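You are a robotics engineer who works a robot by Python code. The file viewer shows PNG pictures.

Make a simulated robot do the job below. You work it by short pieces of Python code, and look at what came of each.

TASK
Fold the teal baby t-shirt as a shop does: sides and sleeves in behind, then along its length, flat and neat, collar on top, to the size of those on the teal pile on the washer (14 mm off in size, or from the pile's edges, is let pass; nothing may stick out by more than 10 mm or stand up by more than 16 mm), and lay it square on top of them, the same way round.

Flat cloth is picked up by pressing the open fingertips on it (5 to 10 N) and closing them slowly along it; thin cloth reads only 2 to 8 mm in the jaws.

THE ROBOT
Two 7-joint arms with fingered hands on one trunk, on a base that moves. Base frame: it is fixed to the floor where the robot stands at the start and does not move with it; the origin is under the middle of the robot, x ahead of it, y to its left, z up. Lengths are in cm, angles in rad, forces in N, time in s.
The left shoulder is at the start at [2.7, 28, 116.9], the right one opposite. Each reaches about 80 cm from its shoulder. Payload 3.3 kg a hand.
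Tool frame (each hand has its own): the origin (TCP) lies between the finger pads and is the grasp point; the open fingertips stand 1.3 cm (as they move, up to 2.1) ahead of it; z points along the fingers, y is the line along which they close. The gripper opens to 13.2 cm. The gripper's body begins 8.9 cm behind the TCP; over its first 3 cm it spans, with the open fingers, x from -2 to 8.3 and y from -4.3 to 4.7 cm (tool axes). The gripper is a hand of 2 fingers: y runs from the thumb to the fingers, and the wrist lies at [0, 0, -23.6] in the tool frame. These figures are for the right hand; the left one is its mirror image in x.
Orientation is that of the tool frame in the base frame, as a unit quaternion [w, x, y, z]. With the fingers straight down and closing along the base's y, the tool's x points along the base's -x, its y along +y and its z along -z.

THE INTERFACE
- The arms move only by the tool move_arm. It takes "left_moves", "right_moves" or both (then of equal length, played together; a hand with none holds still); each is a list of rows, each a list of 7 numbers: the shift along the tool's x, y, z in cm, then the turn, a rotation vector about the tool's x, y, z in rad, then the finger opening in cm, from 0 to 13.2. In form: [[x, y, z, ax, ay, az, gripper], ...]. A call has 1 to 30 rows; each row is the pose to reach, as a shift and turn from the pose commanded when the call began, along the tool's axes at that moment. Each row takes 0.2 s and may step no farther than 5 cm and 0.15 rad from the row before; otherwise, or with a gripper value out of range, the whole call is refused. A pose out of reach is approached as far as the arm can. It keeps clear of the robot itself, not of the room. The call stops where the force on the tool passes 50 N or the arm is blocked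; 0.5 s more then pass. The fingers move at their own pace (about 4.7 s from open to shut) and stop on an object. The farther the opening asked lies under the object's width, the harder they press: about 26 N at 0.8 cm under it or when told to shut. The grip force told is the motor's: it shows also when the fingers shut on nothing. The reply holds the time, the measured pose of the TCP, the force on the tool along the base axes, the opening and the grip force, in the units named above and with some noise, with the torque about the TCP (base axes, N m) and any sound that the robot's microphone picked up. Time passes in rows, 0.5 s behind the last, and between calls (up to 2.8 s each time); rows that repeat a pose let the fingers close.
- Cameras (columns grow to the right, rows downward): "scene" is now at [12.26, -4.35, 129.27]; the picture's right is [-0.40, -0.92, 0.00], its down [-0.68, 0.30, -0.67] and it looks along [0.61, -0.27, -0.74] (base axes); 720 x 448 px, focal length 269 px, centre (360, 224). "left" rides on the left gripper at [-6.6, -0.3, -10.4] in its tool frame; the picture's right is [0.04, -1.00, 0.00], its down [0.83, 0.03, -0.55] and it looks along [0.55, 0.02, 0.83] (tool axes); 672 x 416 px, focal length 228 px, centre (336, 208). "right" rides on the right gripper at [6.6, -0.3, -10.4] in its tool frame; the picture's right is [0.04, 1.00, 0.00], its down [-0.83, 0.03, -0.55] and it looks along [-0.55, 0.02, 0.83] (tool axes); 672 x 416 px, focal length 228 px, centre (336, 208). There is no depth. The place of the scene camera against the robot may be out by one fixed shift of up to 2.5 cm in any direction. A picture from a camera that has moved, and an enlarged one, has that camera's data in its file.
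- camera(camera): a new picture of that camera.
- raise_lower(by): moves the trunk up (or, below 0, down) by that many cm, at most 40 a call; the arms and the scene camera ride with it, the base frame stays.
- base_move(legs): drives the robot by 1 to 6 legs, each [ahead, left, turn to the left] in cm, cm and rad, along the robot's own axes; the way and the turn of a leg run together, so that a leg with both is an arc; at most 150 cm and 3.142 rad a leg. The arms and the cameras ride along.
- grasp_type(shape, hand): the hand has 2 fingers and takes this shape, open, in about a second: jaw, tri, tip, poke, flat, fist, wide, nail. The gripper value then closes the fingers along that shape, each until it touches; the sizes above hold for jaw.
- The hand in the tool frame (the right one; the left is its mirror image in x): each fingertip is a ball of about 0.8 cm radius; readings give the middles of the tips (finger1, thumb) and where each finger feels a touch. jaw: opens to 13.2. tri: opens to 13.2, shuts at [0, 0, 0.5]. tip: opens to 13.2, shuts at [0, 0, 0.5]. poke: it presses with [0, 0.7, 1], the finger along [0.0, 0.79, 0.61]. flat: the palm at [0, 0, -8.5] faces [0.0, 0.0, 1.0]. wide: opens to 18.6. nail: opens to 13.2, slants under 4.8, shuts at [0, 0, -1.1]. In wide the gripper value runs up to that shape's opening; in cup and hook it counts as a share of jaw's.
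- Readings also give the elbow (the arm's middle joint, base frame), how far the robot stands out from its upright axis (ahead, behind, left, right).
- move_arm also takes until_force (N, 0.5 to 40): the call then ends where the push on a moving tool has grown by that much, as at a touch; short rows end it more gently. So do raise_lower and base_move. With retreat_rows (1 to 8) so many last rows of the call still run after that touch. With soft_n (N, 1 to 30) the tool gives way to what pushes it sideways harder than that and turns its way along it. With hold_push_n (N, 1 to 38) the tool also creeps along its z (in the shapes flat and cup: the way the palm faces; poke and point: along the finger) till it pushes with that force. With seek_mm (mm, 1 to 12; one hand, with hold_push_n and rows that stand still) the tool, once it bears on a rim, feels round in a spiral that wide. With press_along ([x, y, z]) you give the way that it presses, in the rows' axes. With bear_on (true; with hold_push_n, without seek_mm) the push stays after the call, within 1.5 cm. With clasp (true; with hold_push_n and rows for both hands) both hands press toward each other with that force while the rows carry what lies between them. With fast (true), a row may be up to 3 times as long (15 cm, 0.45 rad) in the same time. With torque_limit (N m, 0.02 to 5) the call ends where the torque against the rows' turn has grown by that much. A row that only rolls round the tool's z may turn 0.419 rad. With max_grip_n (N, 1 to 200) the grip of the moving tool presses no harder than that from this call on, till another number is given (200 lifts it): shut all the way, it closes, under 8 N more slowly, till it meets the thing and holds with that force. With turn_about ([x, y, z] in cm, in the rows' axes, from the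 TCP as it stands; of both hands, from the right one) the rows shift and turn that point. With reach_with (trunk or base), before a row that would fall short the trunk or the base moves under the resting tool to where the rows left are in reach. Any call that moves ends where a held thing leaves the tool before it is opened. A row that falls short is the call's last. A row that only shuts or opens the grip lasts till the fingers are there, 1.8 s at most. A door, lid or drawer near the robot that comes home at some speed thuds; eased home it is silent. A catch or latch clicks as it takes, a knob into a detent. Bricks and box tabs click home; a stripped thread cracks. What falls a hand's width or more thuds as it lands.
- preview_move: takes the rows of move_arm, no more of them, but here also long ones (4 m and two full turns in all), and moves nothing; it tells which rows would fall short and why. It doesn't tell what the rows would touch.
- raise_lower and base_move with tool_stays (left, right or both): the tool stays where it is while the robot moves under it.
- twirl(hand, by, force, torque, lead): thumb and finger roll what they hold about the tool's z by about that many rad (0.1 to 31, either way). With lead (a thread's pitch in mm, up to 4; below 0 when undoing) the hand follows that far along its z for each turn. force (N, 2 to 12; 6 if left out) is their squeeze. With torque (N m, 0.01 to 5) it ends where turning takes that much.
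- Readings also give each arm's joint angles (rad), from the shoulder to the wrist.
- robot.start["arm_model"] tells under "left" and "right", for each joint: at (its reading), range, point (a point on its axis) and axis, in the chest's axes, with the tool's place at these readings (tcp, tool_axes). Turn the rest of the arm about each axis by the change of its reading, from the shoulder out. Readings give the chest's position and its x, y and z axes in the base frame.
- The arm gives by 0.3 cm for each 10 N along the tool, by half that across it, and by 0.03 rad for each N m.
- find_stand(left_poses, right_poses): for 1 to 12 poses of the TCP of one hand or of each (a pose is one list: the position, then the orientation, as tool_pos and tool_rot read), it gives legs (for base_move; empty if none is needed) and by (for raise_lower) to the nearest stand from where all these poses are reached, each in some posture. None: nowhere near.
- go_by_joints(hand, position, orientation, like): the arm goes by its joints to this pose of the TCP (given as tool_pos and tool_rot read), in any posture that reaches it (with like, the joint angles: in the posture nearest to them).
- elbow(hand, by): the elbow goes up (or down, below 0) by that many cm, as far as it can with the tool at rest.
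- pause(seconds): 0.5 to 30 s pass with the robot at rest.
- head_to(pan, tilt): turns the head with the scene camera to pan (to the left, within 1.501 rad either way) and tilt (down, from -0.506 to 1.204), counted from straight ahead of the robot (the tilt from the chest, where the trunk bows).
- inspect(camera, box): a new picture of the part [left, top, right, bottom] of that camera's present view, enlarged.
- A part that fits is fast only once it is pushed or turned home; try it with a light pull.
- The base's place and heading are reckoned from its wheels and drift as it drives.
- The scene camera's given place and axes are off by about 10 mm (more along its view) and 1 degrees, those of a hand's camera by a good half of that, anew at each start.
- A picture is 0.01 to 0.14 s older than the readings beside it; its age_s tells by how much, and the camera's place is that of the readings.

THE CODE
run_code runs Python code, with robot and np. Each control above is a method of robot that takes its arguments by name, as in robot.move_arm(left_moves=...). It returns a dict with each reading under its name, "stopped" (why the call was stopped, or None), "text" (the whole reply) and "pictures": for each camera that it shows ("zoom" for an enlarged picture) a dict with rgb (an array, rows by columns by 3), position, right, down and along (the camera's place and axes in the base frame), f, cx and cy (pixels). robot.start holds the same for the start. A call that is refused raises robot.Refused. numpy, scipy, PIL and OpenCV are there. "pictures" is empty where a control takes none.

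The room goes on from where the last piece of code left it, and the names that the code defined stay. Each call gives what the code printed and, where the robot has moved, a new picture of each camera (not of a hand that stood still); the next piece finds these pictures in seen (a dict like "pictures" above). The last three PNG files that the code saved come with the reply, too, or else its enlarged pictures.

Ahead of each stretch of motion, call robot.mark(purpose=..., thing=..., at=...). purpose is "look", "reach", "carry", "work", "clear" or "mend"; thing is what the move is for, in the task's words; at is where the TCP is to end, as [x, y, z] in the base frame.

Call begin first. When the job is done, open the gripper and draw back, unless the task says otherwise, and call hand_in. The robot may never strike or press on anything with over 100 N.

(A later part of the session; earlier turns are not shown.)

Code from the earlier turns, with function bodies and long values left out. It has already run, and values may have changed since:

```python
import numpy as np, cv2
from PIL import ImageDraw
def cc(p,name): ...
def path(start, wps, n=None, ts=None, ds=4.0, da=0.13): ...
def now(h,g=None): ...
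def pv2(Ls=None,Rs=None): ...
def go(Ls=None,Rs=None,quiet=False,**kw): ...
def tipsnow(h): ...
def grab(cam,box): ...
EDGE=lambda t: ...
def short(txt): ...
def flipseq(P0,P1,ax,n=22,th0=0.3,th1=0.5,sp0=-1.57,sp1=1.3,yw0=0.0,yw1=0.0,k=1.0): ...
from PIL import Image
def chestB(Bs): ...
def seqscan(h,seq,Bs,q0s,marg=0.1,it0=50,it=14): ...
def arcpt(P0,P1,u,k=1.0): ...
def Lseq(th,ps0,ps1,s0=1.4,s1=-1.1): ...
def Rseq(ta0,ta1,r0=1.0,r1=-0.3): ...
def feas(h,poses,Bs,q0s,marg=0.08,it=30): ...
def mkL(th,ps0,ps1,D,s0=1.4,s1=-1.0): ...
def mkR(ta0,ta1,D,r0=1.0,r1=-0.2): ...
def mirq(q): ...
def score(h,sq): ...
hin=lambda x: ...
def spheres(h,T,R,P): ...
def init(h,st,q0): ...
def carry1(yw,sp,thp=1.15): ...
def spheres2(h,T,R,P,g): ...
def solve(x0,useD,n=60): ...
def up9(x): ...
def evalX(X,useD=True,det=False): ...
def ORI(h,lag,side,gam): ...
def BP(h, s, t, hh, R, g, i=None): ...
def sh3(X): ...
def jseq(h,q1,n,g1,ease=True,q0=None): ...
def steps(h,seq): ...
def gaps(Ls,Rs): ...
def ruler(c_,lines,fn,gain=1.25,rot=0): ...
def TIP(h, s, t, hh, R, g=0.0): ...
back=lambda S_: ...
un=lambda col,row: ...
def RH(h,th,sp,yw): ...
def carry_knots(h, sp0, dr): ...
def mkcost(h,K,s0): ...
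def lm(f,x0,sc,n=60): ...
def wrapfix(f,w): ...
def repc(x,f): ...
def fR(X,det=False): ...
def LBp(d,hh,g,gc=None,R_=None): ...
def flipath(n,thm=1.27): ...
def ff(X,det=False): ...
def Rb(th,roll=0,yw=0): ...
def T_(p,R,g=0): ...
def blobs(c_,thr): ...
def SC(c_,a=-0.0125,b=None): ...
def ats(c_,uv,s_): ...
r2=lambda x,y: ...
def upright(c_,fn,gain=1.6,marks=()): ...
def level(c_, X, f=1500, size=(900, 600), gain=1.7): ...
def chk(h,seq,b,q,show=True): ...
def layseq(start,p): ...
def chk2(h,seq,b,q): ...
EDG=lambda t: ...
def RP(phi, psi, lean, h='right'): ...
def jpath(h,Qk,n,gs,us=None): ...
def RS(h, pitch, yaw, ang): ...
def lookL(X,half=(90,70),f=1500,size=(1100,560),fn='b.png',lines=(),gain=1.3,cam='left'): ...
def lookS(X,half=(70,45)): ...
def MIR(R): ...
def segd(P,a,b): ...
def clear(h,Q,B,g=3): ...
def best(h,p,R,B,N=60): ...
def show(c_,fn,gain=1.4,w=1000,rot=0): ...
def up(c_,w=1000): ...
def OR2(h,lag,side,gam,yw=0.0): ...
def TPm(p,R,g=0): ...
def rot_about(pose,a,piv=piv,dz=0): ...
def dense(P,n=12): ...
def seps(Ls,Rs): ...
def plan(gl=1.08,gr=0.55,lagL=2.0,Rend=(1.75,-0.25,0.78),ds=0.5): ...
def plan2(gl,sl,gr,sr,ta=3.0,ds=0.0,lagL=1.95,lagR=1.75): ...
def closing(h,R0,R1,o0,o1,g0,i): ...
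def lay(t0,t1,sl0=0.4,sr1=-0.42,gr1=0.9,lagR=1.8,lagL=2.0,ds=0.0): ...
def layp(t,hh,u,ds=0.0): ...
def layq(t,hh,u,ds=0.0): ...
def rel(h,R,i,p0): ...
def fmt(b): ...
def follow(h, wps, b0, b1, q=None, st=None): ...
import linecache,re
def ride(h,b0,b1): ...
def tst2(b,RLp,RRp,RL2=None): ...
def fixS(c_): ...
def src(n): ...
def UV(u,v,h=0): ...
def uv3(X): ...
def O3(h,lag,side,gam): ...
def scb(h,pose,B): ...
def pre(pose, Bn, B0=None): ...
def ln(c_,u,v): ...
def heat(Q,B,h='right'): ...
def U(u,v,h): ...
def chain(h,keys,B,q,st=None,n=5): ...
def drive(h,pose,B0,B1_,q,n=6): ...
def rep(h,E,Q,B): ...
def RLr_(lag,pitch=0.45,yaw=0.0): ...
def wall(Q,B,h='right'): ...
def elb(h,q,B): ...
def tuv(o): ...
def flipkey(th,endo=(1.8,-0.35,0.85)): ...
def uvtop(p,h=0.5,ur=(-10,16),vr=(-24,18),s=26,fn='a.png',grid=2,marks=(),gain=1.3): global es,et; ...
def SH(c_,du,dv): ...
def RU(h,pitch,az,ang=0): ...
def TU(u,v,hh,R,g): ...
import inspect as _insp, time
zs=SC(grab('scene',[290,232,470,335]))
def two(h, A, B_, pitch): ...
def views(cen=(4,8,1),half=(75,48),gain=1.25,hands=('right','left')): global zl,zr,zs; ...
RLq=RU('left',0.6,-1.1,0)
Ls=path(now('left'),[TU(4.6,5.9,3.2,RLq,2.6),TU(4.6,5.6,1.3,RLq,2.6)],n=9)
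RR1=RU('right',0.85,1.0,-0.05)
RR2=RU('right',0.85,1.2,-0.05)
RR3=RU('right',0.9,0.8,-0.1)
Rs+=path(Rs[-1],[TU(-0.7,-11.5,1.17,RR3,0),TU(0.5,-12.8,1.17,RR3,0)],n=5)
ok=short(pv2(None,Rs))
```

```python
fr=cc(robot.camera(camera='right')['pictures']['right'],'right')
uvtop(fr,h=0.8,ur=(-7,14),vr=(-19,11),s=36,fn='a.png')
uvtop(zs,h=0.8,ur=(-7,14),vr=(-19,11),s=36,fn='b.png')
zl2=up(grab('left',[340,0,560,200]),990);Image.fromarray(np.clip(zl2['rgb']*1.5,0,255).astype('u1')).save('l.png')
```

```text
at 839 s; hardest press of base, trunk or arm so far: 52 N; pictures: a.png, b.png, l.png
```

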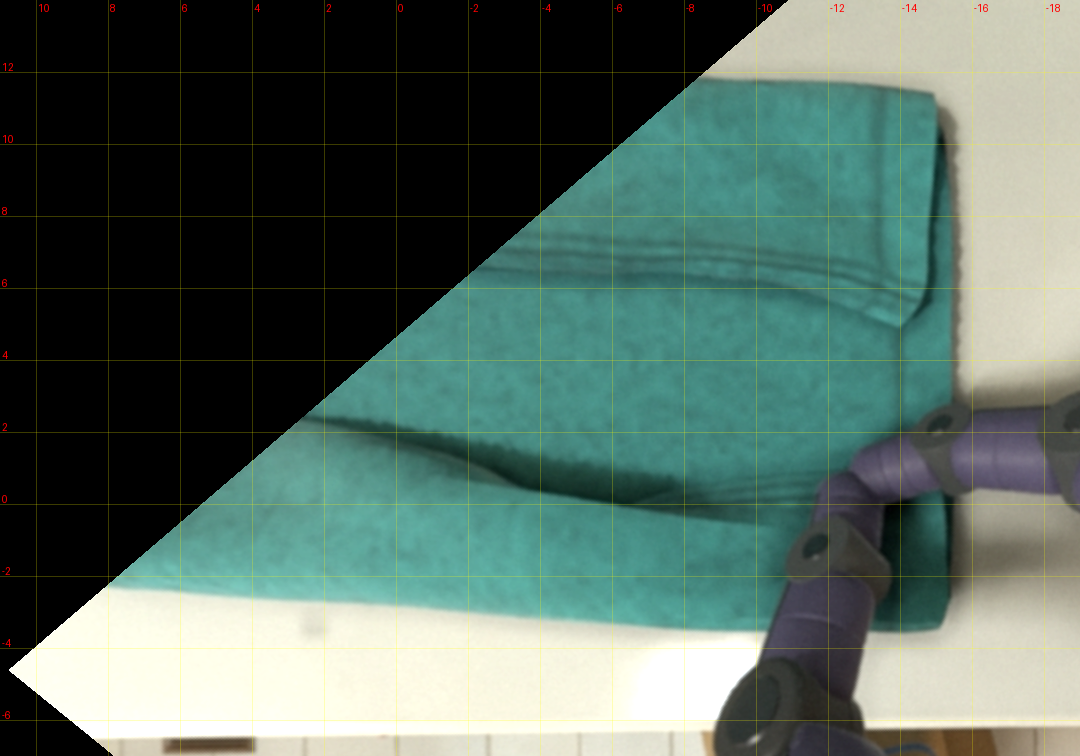

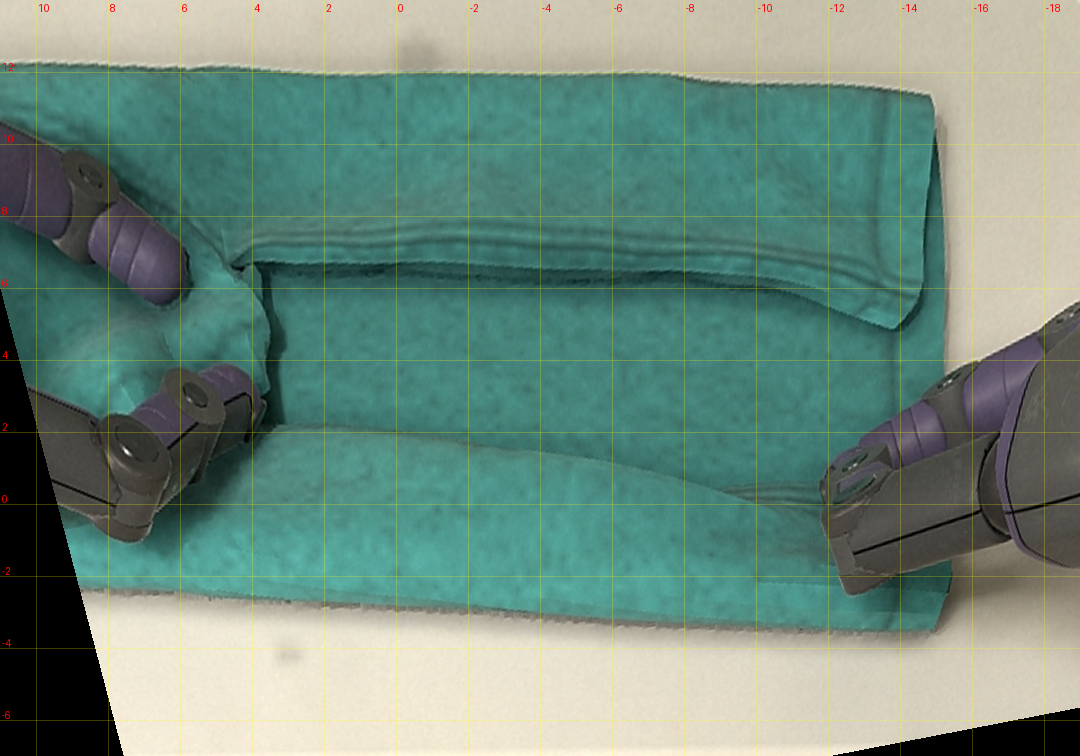

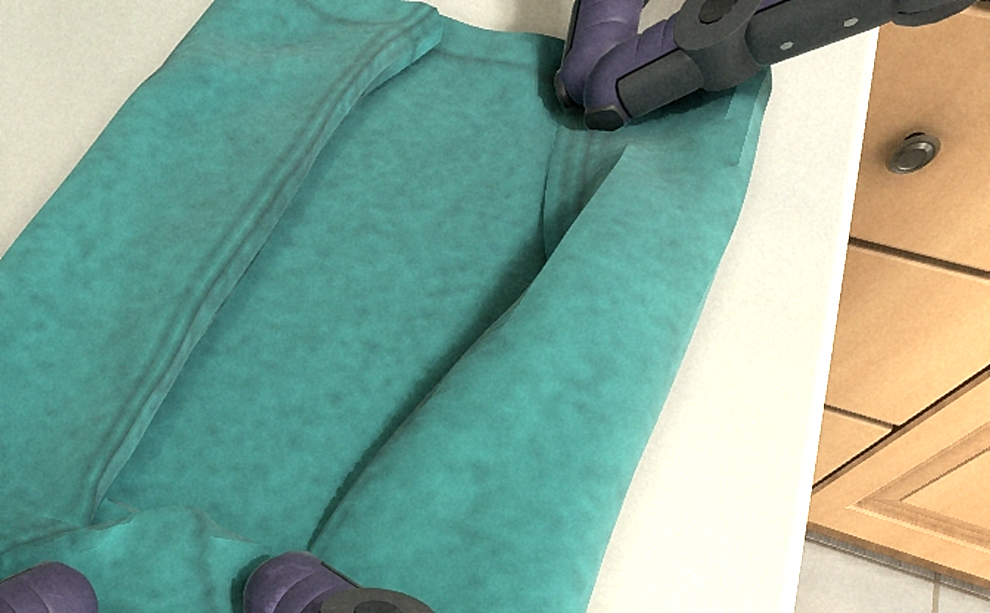

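```python
Rs=path(now('right',0),[TIP('right',*U(0.9,-12.8,2.0),RR3),TIP('right',*U(1.3,-10.0,2.4),RR3),TIP('right',*U(0.6,-8.2,1.7),RR3),TIP('right',*U(0.0,-7.9,1.28),RR3)],n=7)
Rs+=path(Rs[-1],[TIP('right',*U(0.3,-8.0,1.18),RR3),TIP('right',*U(1.7,-8.5,1.18),RR3)],n=5)
ok=short(pv2(None,Rs));print(ok,steps('right',Rs),gaps([now('left')]*len(Rs),Rs)[0].min());assert ok=='every row is in reach'
robot.mark(purpose='mend',thing='teal baby t-shirt (near hem flap)',at=[float(x) for x in Rs[-1][0]])
r=go(None,Rs);print([uv3(t) for t in tipsnow('right')]);views(cen=(3,-6,1),half=(80,50))
```

```text
every row is in reach (np.float64(1.21), np.float64(0.006)) 10.4
t=842.0 stopped=None
L st=[3.69 6.28] h=1.60 F=[2.3, 0.0, 0.9] w=2.60 g=0.0 q=[1.06, 0.15, -0.8, 0.92, -1.08, -0.04, 2.11] tips=[[0.03, 2.13, 0.55], [-0.02, -2.19, 0.5]]
R st=[ 2.1  -8.44] h=1.54 F=[-0.1, 0.1, 0.6] w=0.00 g=13.4 q=[1.81, 0.65, -2.12, 2.07, -0.61, -0.52, -2.37] tips=[[-0.02, 0.87, 0.46], [-0.12, -0.31, 0.46]]
right joints allow a turn about the tool's z of: [5.585, -0.698]
hardest press of base, trunk or arm so far: 52 N
stops so far: 3
[array([ 2.14, -9.05,  1.12]), array([ 1.3 , -8.21,  1.12])]
at 842 s; hardest press of base, trunk or arm so far: 52 N; pictures: scene, right, s.png, r.png, l.png
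```

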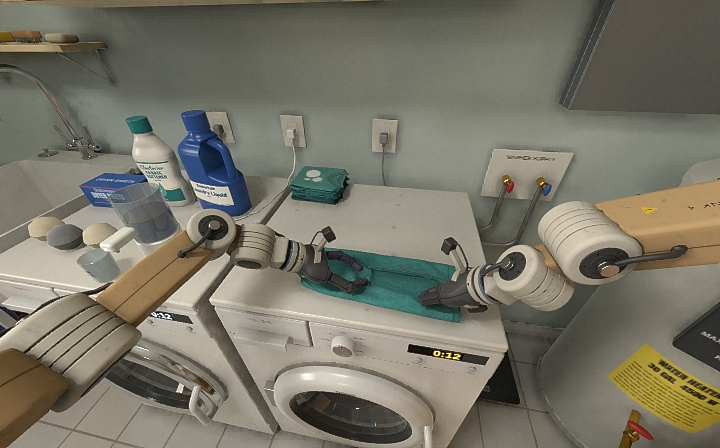

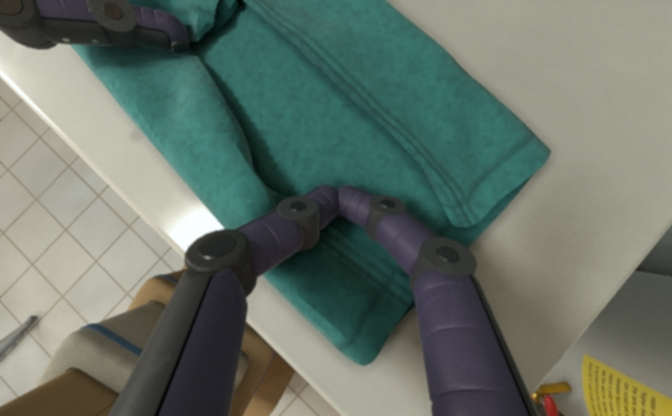

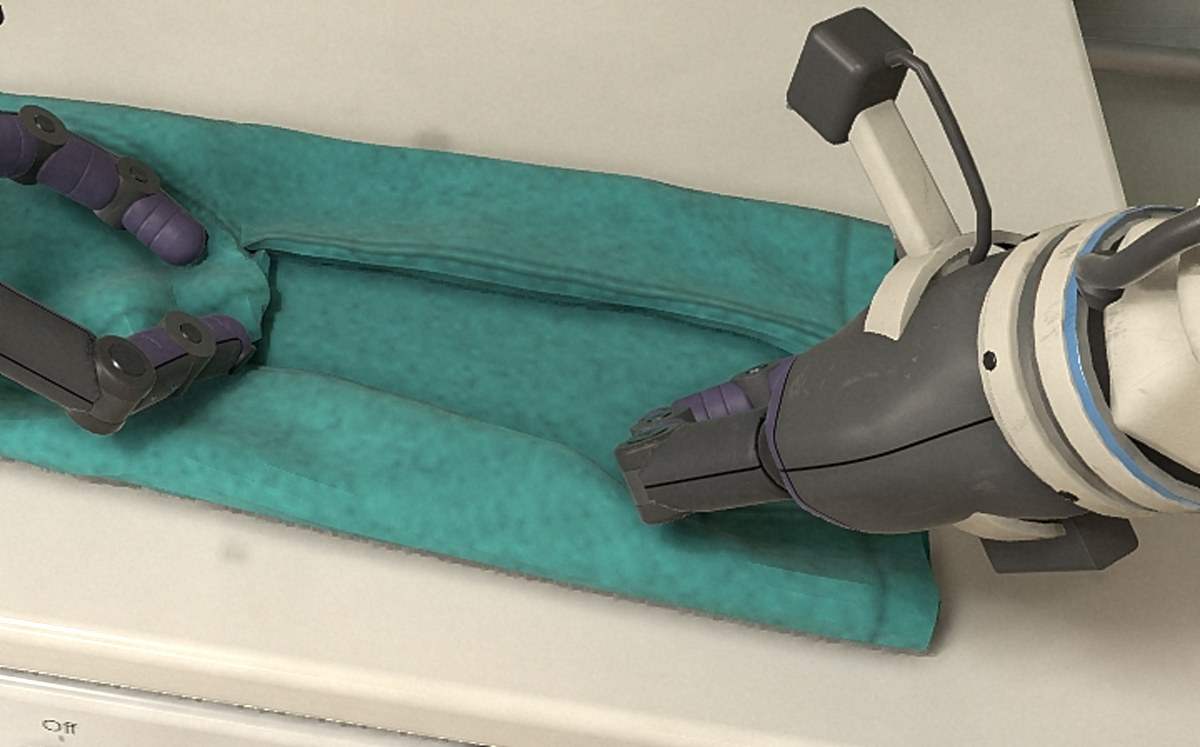

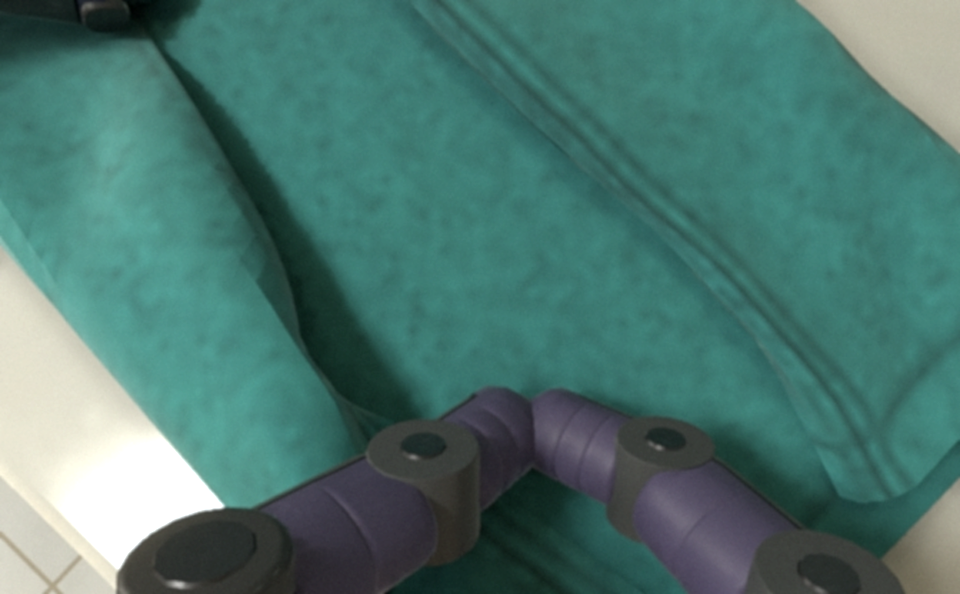

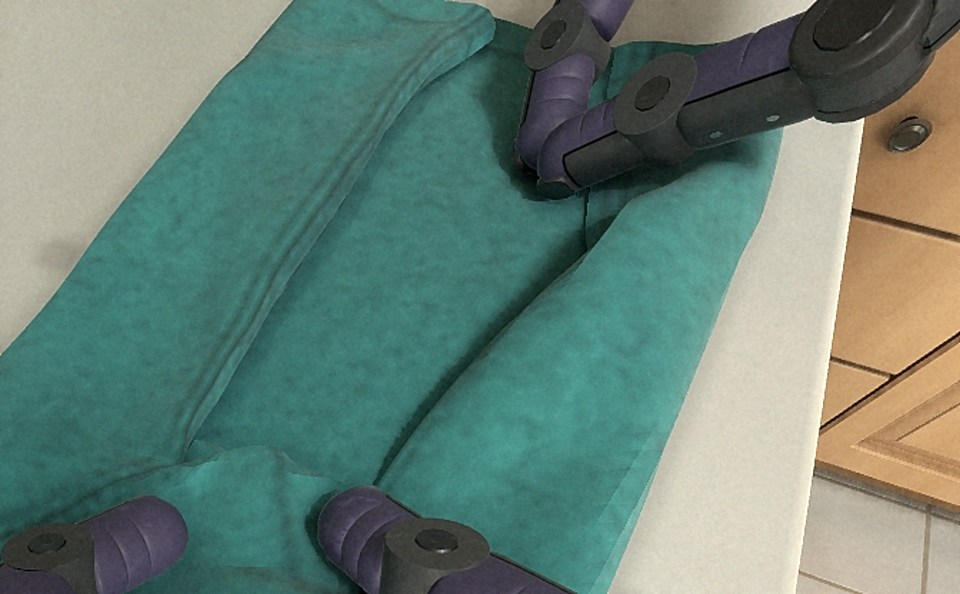

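```python
Rs=path(now('right',0),[TIP('right',*U(1.7,-9.2,2.0),RR3),TIP('right',*U(1.0,-11.0,2.3),RR3),TIP('right',*U(0.25,-11.9,1.7),RR3),TIP('right',*U(0.1,-12.1,1.1),RR3)],n=7)
Rs+=path(Rs[-1],[TIP('right',*U(0.1,-12.5,1.02),RR3),TIP('right',*U(0.3,-14.2,1.02),RR3)],n=6)
p_,R_,g_=now('left');Ls=[(p_-np.array([0,0,0.12*min(1,(i+1)/4)]),R_,2.6) for i in range(len(Rs))]
ok=short(pv2(Ls,Rs));print(ok);assert ok=='every row is in reach'
robot.mark(purpose='mend',thing='teal baby t-shirt (near hem flap)',at=[float(x) for x in Rs[-1][0]])
r=go(Ls,Rs);print([uv3(t) for t in tipsnow('right')],[uv3(t) for t in tipsnow('left')]);views(cen=(3,-6,1),half=(80,50))
```

```text
every row is in reach
t=845.1 stopped=None
L st=[3.66 6.28] h=1.55 F=[2.0, 0.3, 2.1] w=2.55 g=0.0 q=[1.06, 0.15, -0.8, 0.92, -1.08, -0.04, 2.11] tips=[[0.03, 2.13, 0.55], [-0.02, -2.19, 0.5]]
R st=[  1.18 -14.09] h=1.50 F=[-0.1, 0.6, 1.0] w=0.00 g=14.5 q=[1.84, 0.87, -2.19, 2.2, -0.55, -0.52, -2.53] tips=[[-0.02, 0.87, 0.46], [-0.12, -0.31, 0.46]]
left joints allow a turn about the tool's z of: [6.283, -1.571]
right joints allow a turn about the tool's z of: [5.585, -0.524]
hardest press of base, trunk or arm so far: 52 N
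stops so far: 3
[array([  0.74, -14.59,   1.07]), array([ -0.1 , -13.76,   1.08])] [array([6.27, 6.53, 1.22]), array([2.42, 4.57, 1.28])]
at 845 s; hardest press of base, trunk or arm so far: 52 N; pictures: scene, right, s.png, r.png, l.png
```

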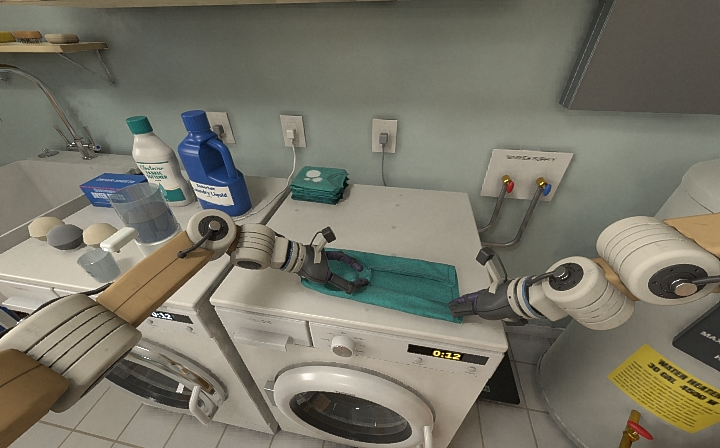

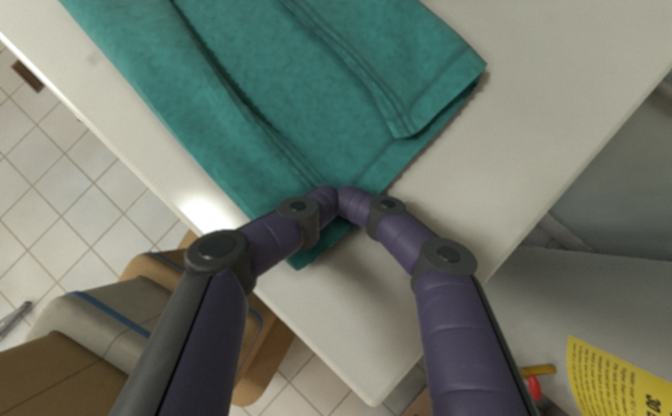

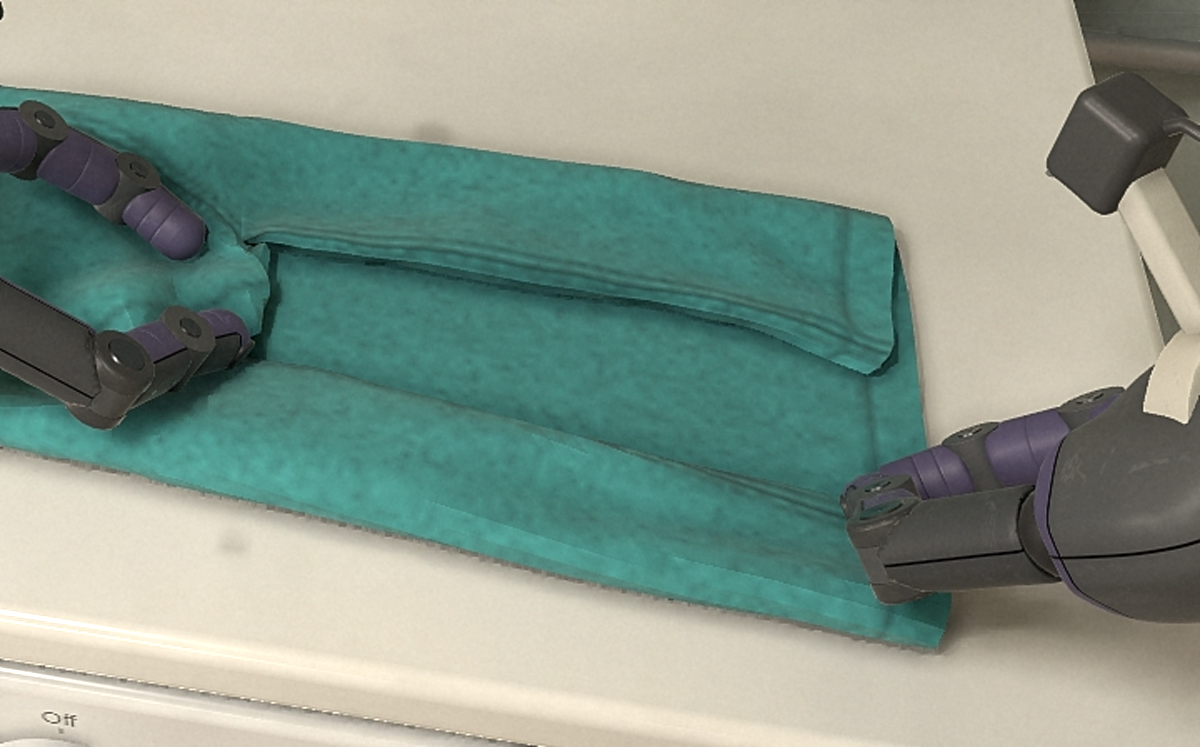

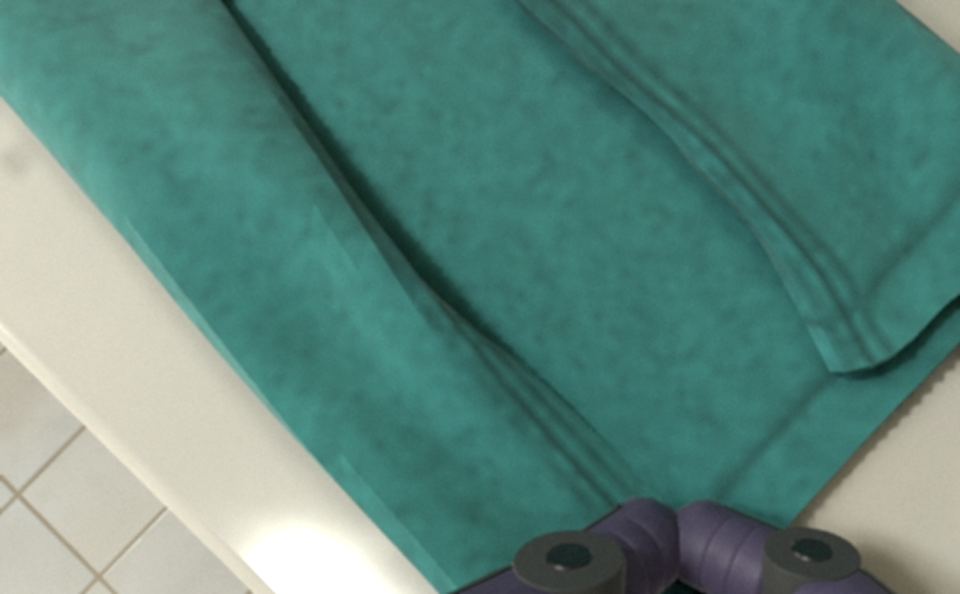

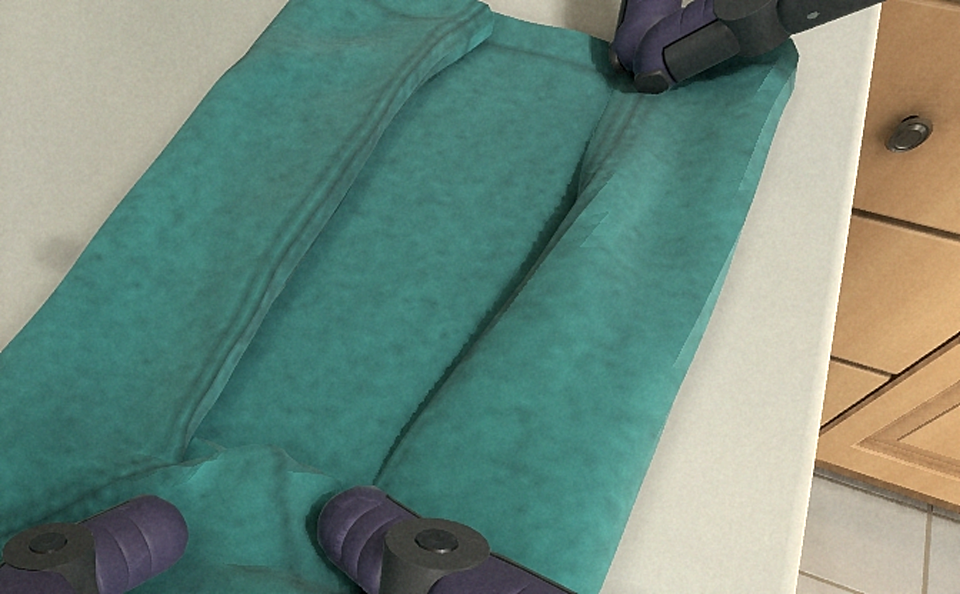

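```python
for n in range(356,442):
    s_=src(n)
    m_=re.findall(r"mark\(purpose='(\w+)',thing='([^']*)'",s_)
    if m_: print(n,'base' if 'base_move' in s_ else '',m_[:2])
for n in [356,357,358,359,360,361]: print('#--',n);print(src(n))
import os;print([(f,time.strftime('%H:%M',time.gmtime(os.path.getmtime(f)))) for f in os.listdir('.')])
```

```text
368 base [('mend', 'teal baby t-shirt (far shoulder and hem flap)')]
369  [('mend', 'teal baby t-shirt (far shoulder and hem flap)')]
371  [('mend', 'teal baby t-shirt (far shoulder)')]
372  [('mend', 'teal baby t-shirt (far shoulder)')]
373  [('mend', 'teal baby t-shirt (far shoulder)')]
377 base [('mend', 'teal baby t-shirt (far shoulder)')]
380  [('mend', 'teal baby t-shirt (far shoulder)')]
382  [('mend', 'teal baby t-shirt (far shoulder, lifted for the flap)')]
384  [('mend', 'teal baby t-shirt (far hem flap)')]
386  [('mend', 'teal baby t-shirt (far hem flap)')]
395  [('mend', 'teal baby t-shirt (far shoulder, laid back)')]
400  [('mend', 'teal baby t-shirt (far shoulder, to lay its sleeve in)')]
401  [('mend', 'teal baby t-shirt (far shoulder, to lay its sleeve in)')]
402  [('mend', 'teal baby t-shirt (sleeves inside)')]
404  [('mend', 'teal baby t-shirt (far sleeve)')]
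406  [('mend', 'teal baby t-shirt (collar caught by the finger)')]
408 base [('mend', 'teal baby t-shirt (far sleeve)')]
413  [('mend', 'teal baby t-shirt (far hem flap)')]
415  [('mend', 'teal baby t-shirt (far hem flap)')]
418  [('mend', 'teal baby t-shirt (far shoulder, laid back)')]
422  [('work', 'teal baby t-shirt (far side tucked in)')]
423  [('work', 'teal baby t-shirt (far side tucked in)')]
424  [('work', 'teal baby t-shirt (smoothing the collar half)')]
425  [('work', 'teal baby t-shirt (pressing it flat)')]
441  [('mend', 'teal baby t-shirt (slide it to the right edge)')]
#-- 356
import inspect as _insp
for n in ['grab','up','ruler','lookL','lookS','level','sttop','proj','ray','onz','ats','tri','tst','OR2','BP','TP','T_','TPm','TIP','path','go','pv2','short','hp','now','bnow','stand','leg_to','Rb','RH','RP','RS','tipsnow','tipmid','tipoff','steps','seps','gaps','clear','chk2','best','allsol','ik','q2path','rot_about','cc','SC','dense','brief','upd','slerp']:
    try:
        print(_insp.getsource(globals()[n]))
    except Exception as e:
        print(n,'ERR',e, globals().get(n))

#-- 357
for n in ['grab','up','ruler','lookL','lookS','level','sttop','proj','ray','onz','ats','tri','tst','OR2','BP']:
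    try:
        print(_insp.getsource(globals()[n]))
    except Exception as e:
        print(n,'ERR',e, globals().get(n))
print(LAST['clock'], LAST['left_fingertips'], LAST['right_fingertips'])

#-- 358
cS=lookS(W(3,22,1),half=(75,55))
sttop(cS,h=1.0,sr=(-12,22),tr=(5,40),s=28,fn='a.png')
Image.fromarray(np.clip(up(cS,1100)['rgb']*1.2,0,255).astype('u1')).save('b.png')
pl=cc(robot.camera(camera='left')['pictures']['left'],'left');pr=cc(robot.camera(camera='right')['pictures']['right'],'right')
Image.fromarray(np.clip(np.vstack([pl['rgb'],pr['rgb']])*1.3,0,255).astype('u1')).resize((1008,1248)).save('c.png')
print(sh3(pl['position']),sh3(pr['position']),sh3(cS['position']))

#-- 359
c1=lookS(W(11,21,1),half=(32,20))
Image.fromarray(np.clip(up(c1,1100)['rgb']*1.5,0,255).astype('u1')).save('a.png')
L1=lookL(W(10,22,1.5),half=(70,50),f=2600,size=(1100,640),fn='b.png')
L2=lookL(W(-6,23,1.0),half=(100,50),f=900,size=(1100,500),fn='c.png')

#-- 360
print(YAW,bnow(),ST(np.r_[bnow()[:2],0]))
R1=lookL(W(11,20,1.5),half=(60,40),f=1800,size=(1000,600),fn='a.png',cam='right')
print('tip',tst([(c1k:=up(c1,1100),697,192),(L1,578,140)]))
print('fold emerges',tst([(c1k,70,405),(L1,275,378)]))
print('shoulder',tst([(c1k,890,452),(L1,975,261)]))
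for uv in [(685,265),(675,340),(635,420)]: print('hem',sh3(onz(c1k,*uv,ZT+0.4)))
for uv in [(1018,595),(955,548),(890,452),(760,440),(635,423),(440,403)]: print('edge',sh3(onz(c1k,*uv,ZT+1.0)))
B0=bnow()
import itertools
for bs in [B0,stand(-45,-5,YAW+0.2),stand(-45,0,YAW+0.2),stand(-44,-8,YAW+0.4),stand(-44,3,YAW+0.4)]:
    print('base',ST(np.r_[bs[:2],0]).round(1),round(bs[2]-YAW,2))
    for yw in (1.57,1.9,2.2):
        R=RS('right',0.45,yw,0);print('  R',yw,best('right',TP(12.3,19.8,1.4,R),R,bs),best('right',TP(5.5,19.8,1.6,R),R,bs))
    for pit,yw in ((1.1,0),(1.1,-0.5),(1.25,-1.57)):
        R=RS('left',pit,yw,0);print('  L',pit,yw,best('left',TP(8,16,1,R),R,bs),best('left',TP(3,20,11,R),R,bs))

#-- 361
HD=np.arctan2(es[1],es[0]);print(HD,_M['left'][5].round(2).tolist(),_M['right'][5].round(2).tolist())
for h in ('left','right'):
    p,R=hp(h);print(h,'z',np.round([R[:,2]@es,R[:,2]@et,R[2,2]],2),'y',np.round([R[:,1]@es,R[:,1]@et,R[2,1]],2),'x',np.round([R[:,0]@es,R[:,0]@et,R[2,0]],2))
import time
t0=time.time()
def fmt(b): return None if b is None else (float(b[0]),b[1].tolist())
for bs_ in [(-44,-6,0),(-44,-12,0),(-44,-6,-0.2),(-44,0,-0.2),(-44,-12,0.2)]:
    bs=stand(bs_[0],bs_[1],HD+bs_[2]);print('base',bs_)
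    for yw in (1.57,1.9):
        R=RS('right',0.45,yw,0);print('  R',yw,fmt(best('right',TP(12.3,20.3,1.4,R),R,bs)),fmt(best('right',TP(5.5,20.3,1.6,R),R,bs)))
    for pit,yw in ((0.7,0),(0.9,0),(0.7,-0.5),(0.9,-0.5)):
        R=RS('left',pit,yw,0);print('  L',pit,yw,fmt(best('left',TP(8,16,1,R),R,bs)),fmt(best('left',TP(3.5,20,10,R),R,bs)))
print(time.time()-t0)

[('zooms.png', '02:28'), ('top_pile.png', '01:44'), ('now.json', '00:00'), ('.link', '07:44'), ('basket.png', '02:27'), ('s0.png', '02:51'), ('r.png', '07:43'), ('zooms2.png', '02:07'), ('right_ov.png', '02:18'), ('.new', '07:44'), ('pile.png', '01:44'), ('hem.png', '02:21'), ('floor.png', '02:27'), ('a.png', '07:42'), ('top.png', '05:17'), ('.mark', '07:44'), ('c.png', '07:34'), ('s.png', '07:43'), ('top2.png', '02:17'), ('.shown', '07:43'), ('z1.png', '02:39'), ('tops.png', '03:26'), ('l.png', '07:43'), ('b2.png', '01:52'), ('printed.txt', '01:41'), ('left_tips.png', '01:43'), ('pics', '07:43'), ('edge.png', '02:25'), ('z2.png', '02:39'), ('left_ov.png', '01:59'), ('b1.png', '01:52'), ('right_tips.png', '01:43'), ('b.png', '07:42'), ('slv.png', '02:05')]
at 845 s; hardest press of base, trunk or arm so far: 52 N; pictures: none, as the robot has not moved
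```

```python
fs_=[f for f in os.listdir('pics') if f.endswith('.png')];fs_.sort(key=lambda f:os.path.getmtime('pics/'+f));print(len(fs_),fs_[:8],fs_[-14:])
```

```text
2009 ['1844_zoom.png', '986_left.png', '136_right.png', '2050_zoom.png', '1919_zoom.png', '001_scene.png', '1434_right.png', '221_right.png'] ['1538_zoom.png', '084_left.png', '636_scene.png', '1083_left.png', '1801_right.png', '1166_zoom.png', '1396_zoom.png', '840_scene.png', '1979_right.png', '1390_right.png', '501_left.png', '238_right.png', '1469_left.png', '123_zoom.png']
at 845 s; hardest press of base, trunk or arm so far: 52 N; pictures: none, as the robot has not moved
```

```python
idx={int(f.split('_')[0]):f for f in fs_ if f.split('_')[0].isdigit()}
def sheet(ids,fn,cols=6,w=240,h=160,gain=1.3):
    rows=(len(ids)+cols-1)//cols;S=Image.new('RGB',(cols*w,rows*h))
    for k,i in enumerate(ids):
        im=Image.open('pics/'+idx[i]).convert('RGB');im.thumbnail((w,h));im=Image.fromarray(np.clip(np.array(im)*gain,0,255).astype('u1'));ImageDraw.Draw(im).text((2,2),str(i),fill=(255,0,0));S.paste(im,((k%cols)*w,(k//cols)*h))
    S.save(fn)
ids=[i for i in sorted(idx) if 'scene' in idx[i] and 1150<i<1600];print(len(ids),max(idx))
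sheet(ids[::3][:48],'a.png')
```

```text
64 2064
at 845 s; hardest press of base, trunk or arm so far: 52 N; pictures: a.png
```

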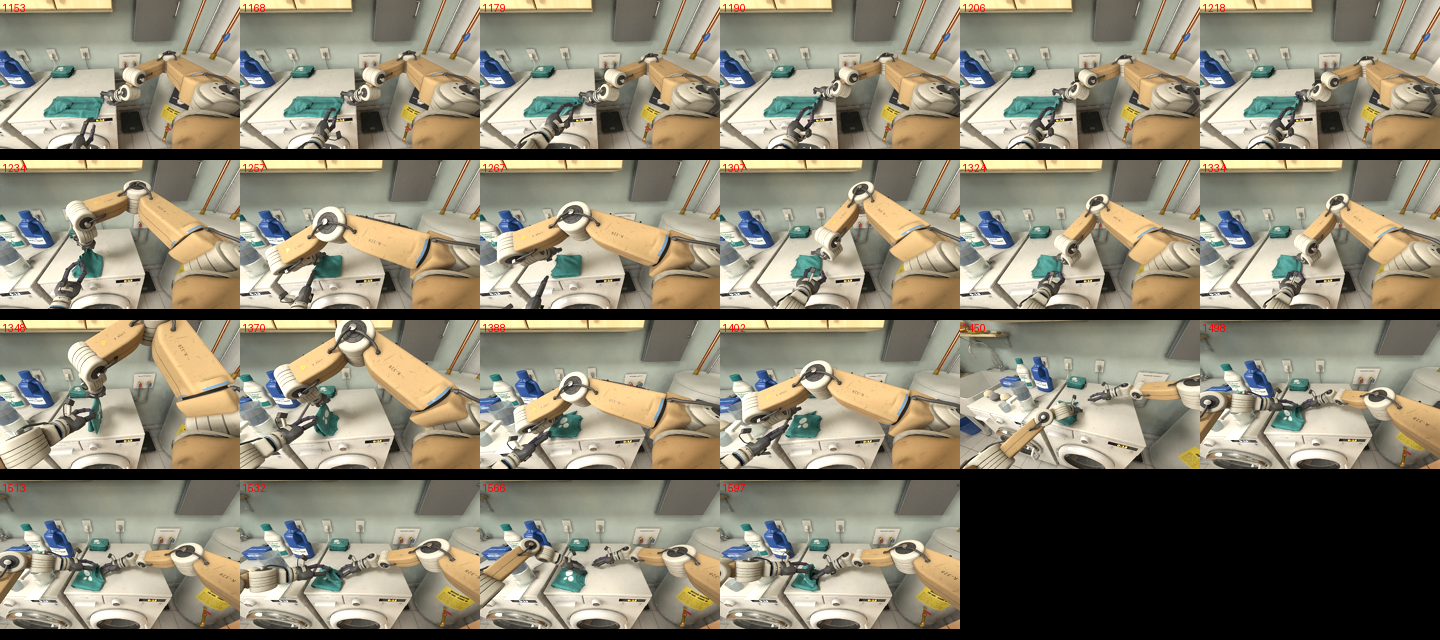

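```python
ids=[i for i in sorted(idx) if 'zoom' in idx[i] and 1336<=i<=1408];print(ids)
sheet(ids[:12],'a.png',cols=4,w=360,h=330);sheet(ids[12:24],'b.png',cols=4,w=360,h=330)
ids2=[i for i in sorted(idx) if 'zoom' in idx[i] and 1228<=i<=1300];print(ids2);sheet(ids2[:20],'c.png',cols=5,w=290,h=240)
```

```text
[1339, 1340, 1342, 1346, 1347, 1349, 1352, 1353, 1362, 1363, 1365, 1368, 1369, 1371, 1374, 1375, 1379, 1380, 1382, 1386, 1387, 1389, 1393, 1394, 1396, 1399, 1403, 1405, 1407]
[1231, 1235, 1237, 1239, 1243, 1244, 1245, 1248, 1249, 1253, 1254, 1256, 1261, 1263, 1268, 1270, 1274, 1275, 1281, 1283, 1284, 1289, 1290]
at 845 s; hardest press of base, trunk or arm so far: 52 N; pictures: a.png, b.png, c.png
```

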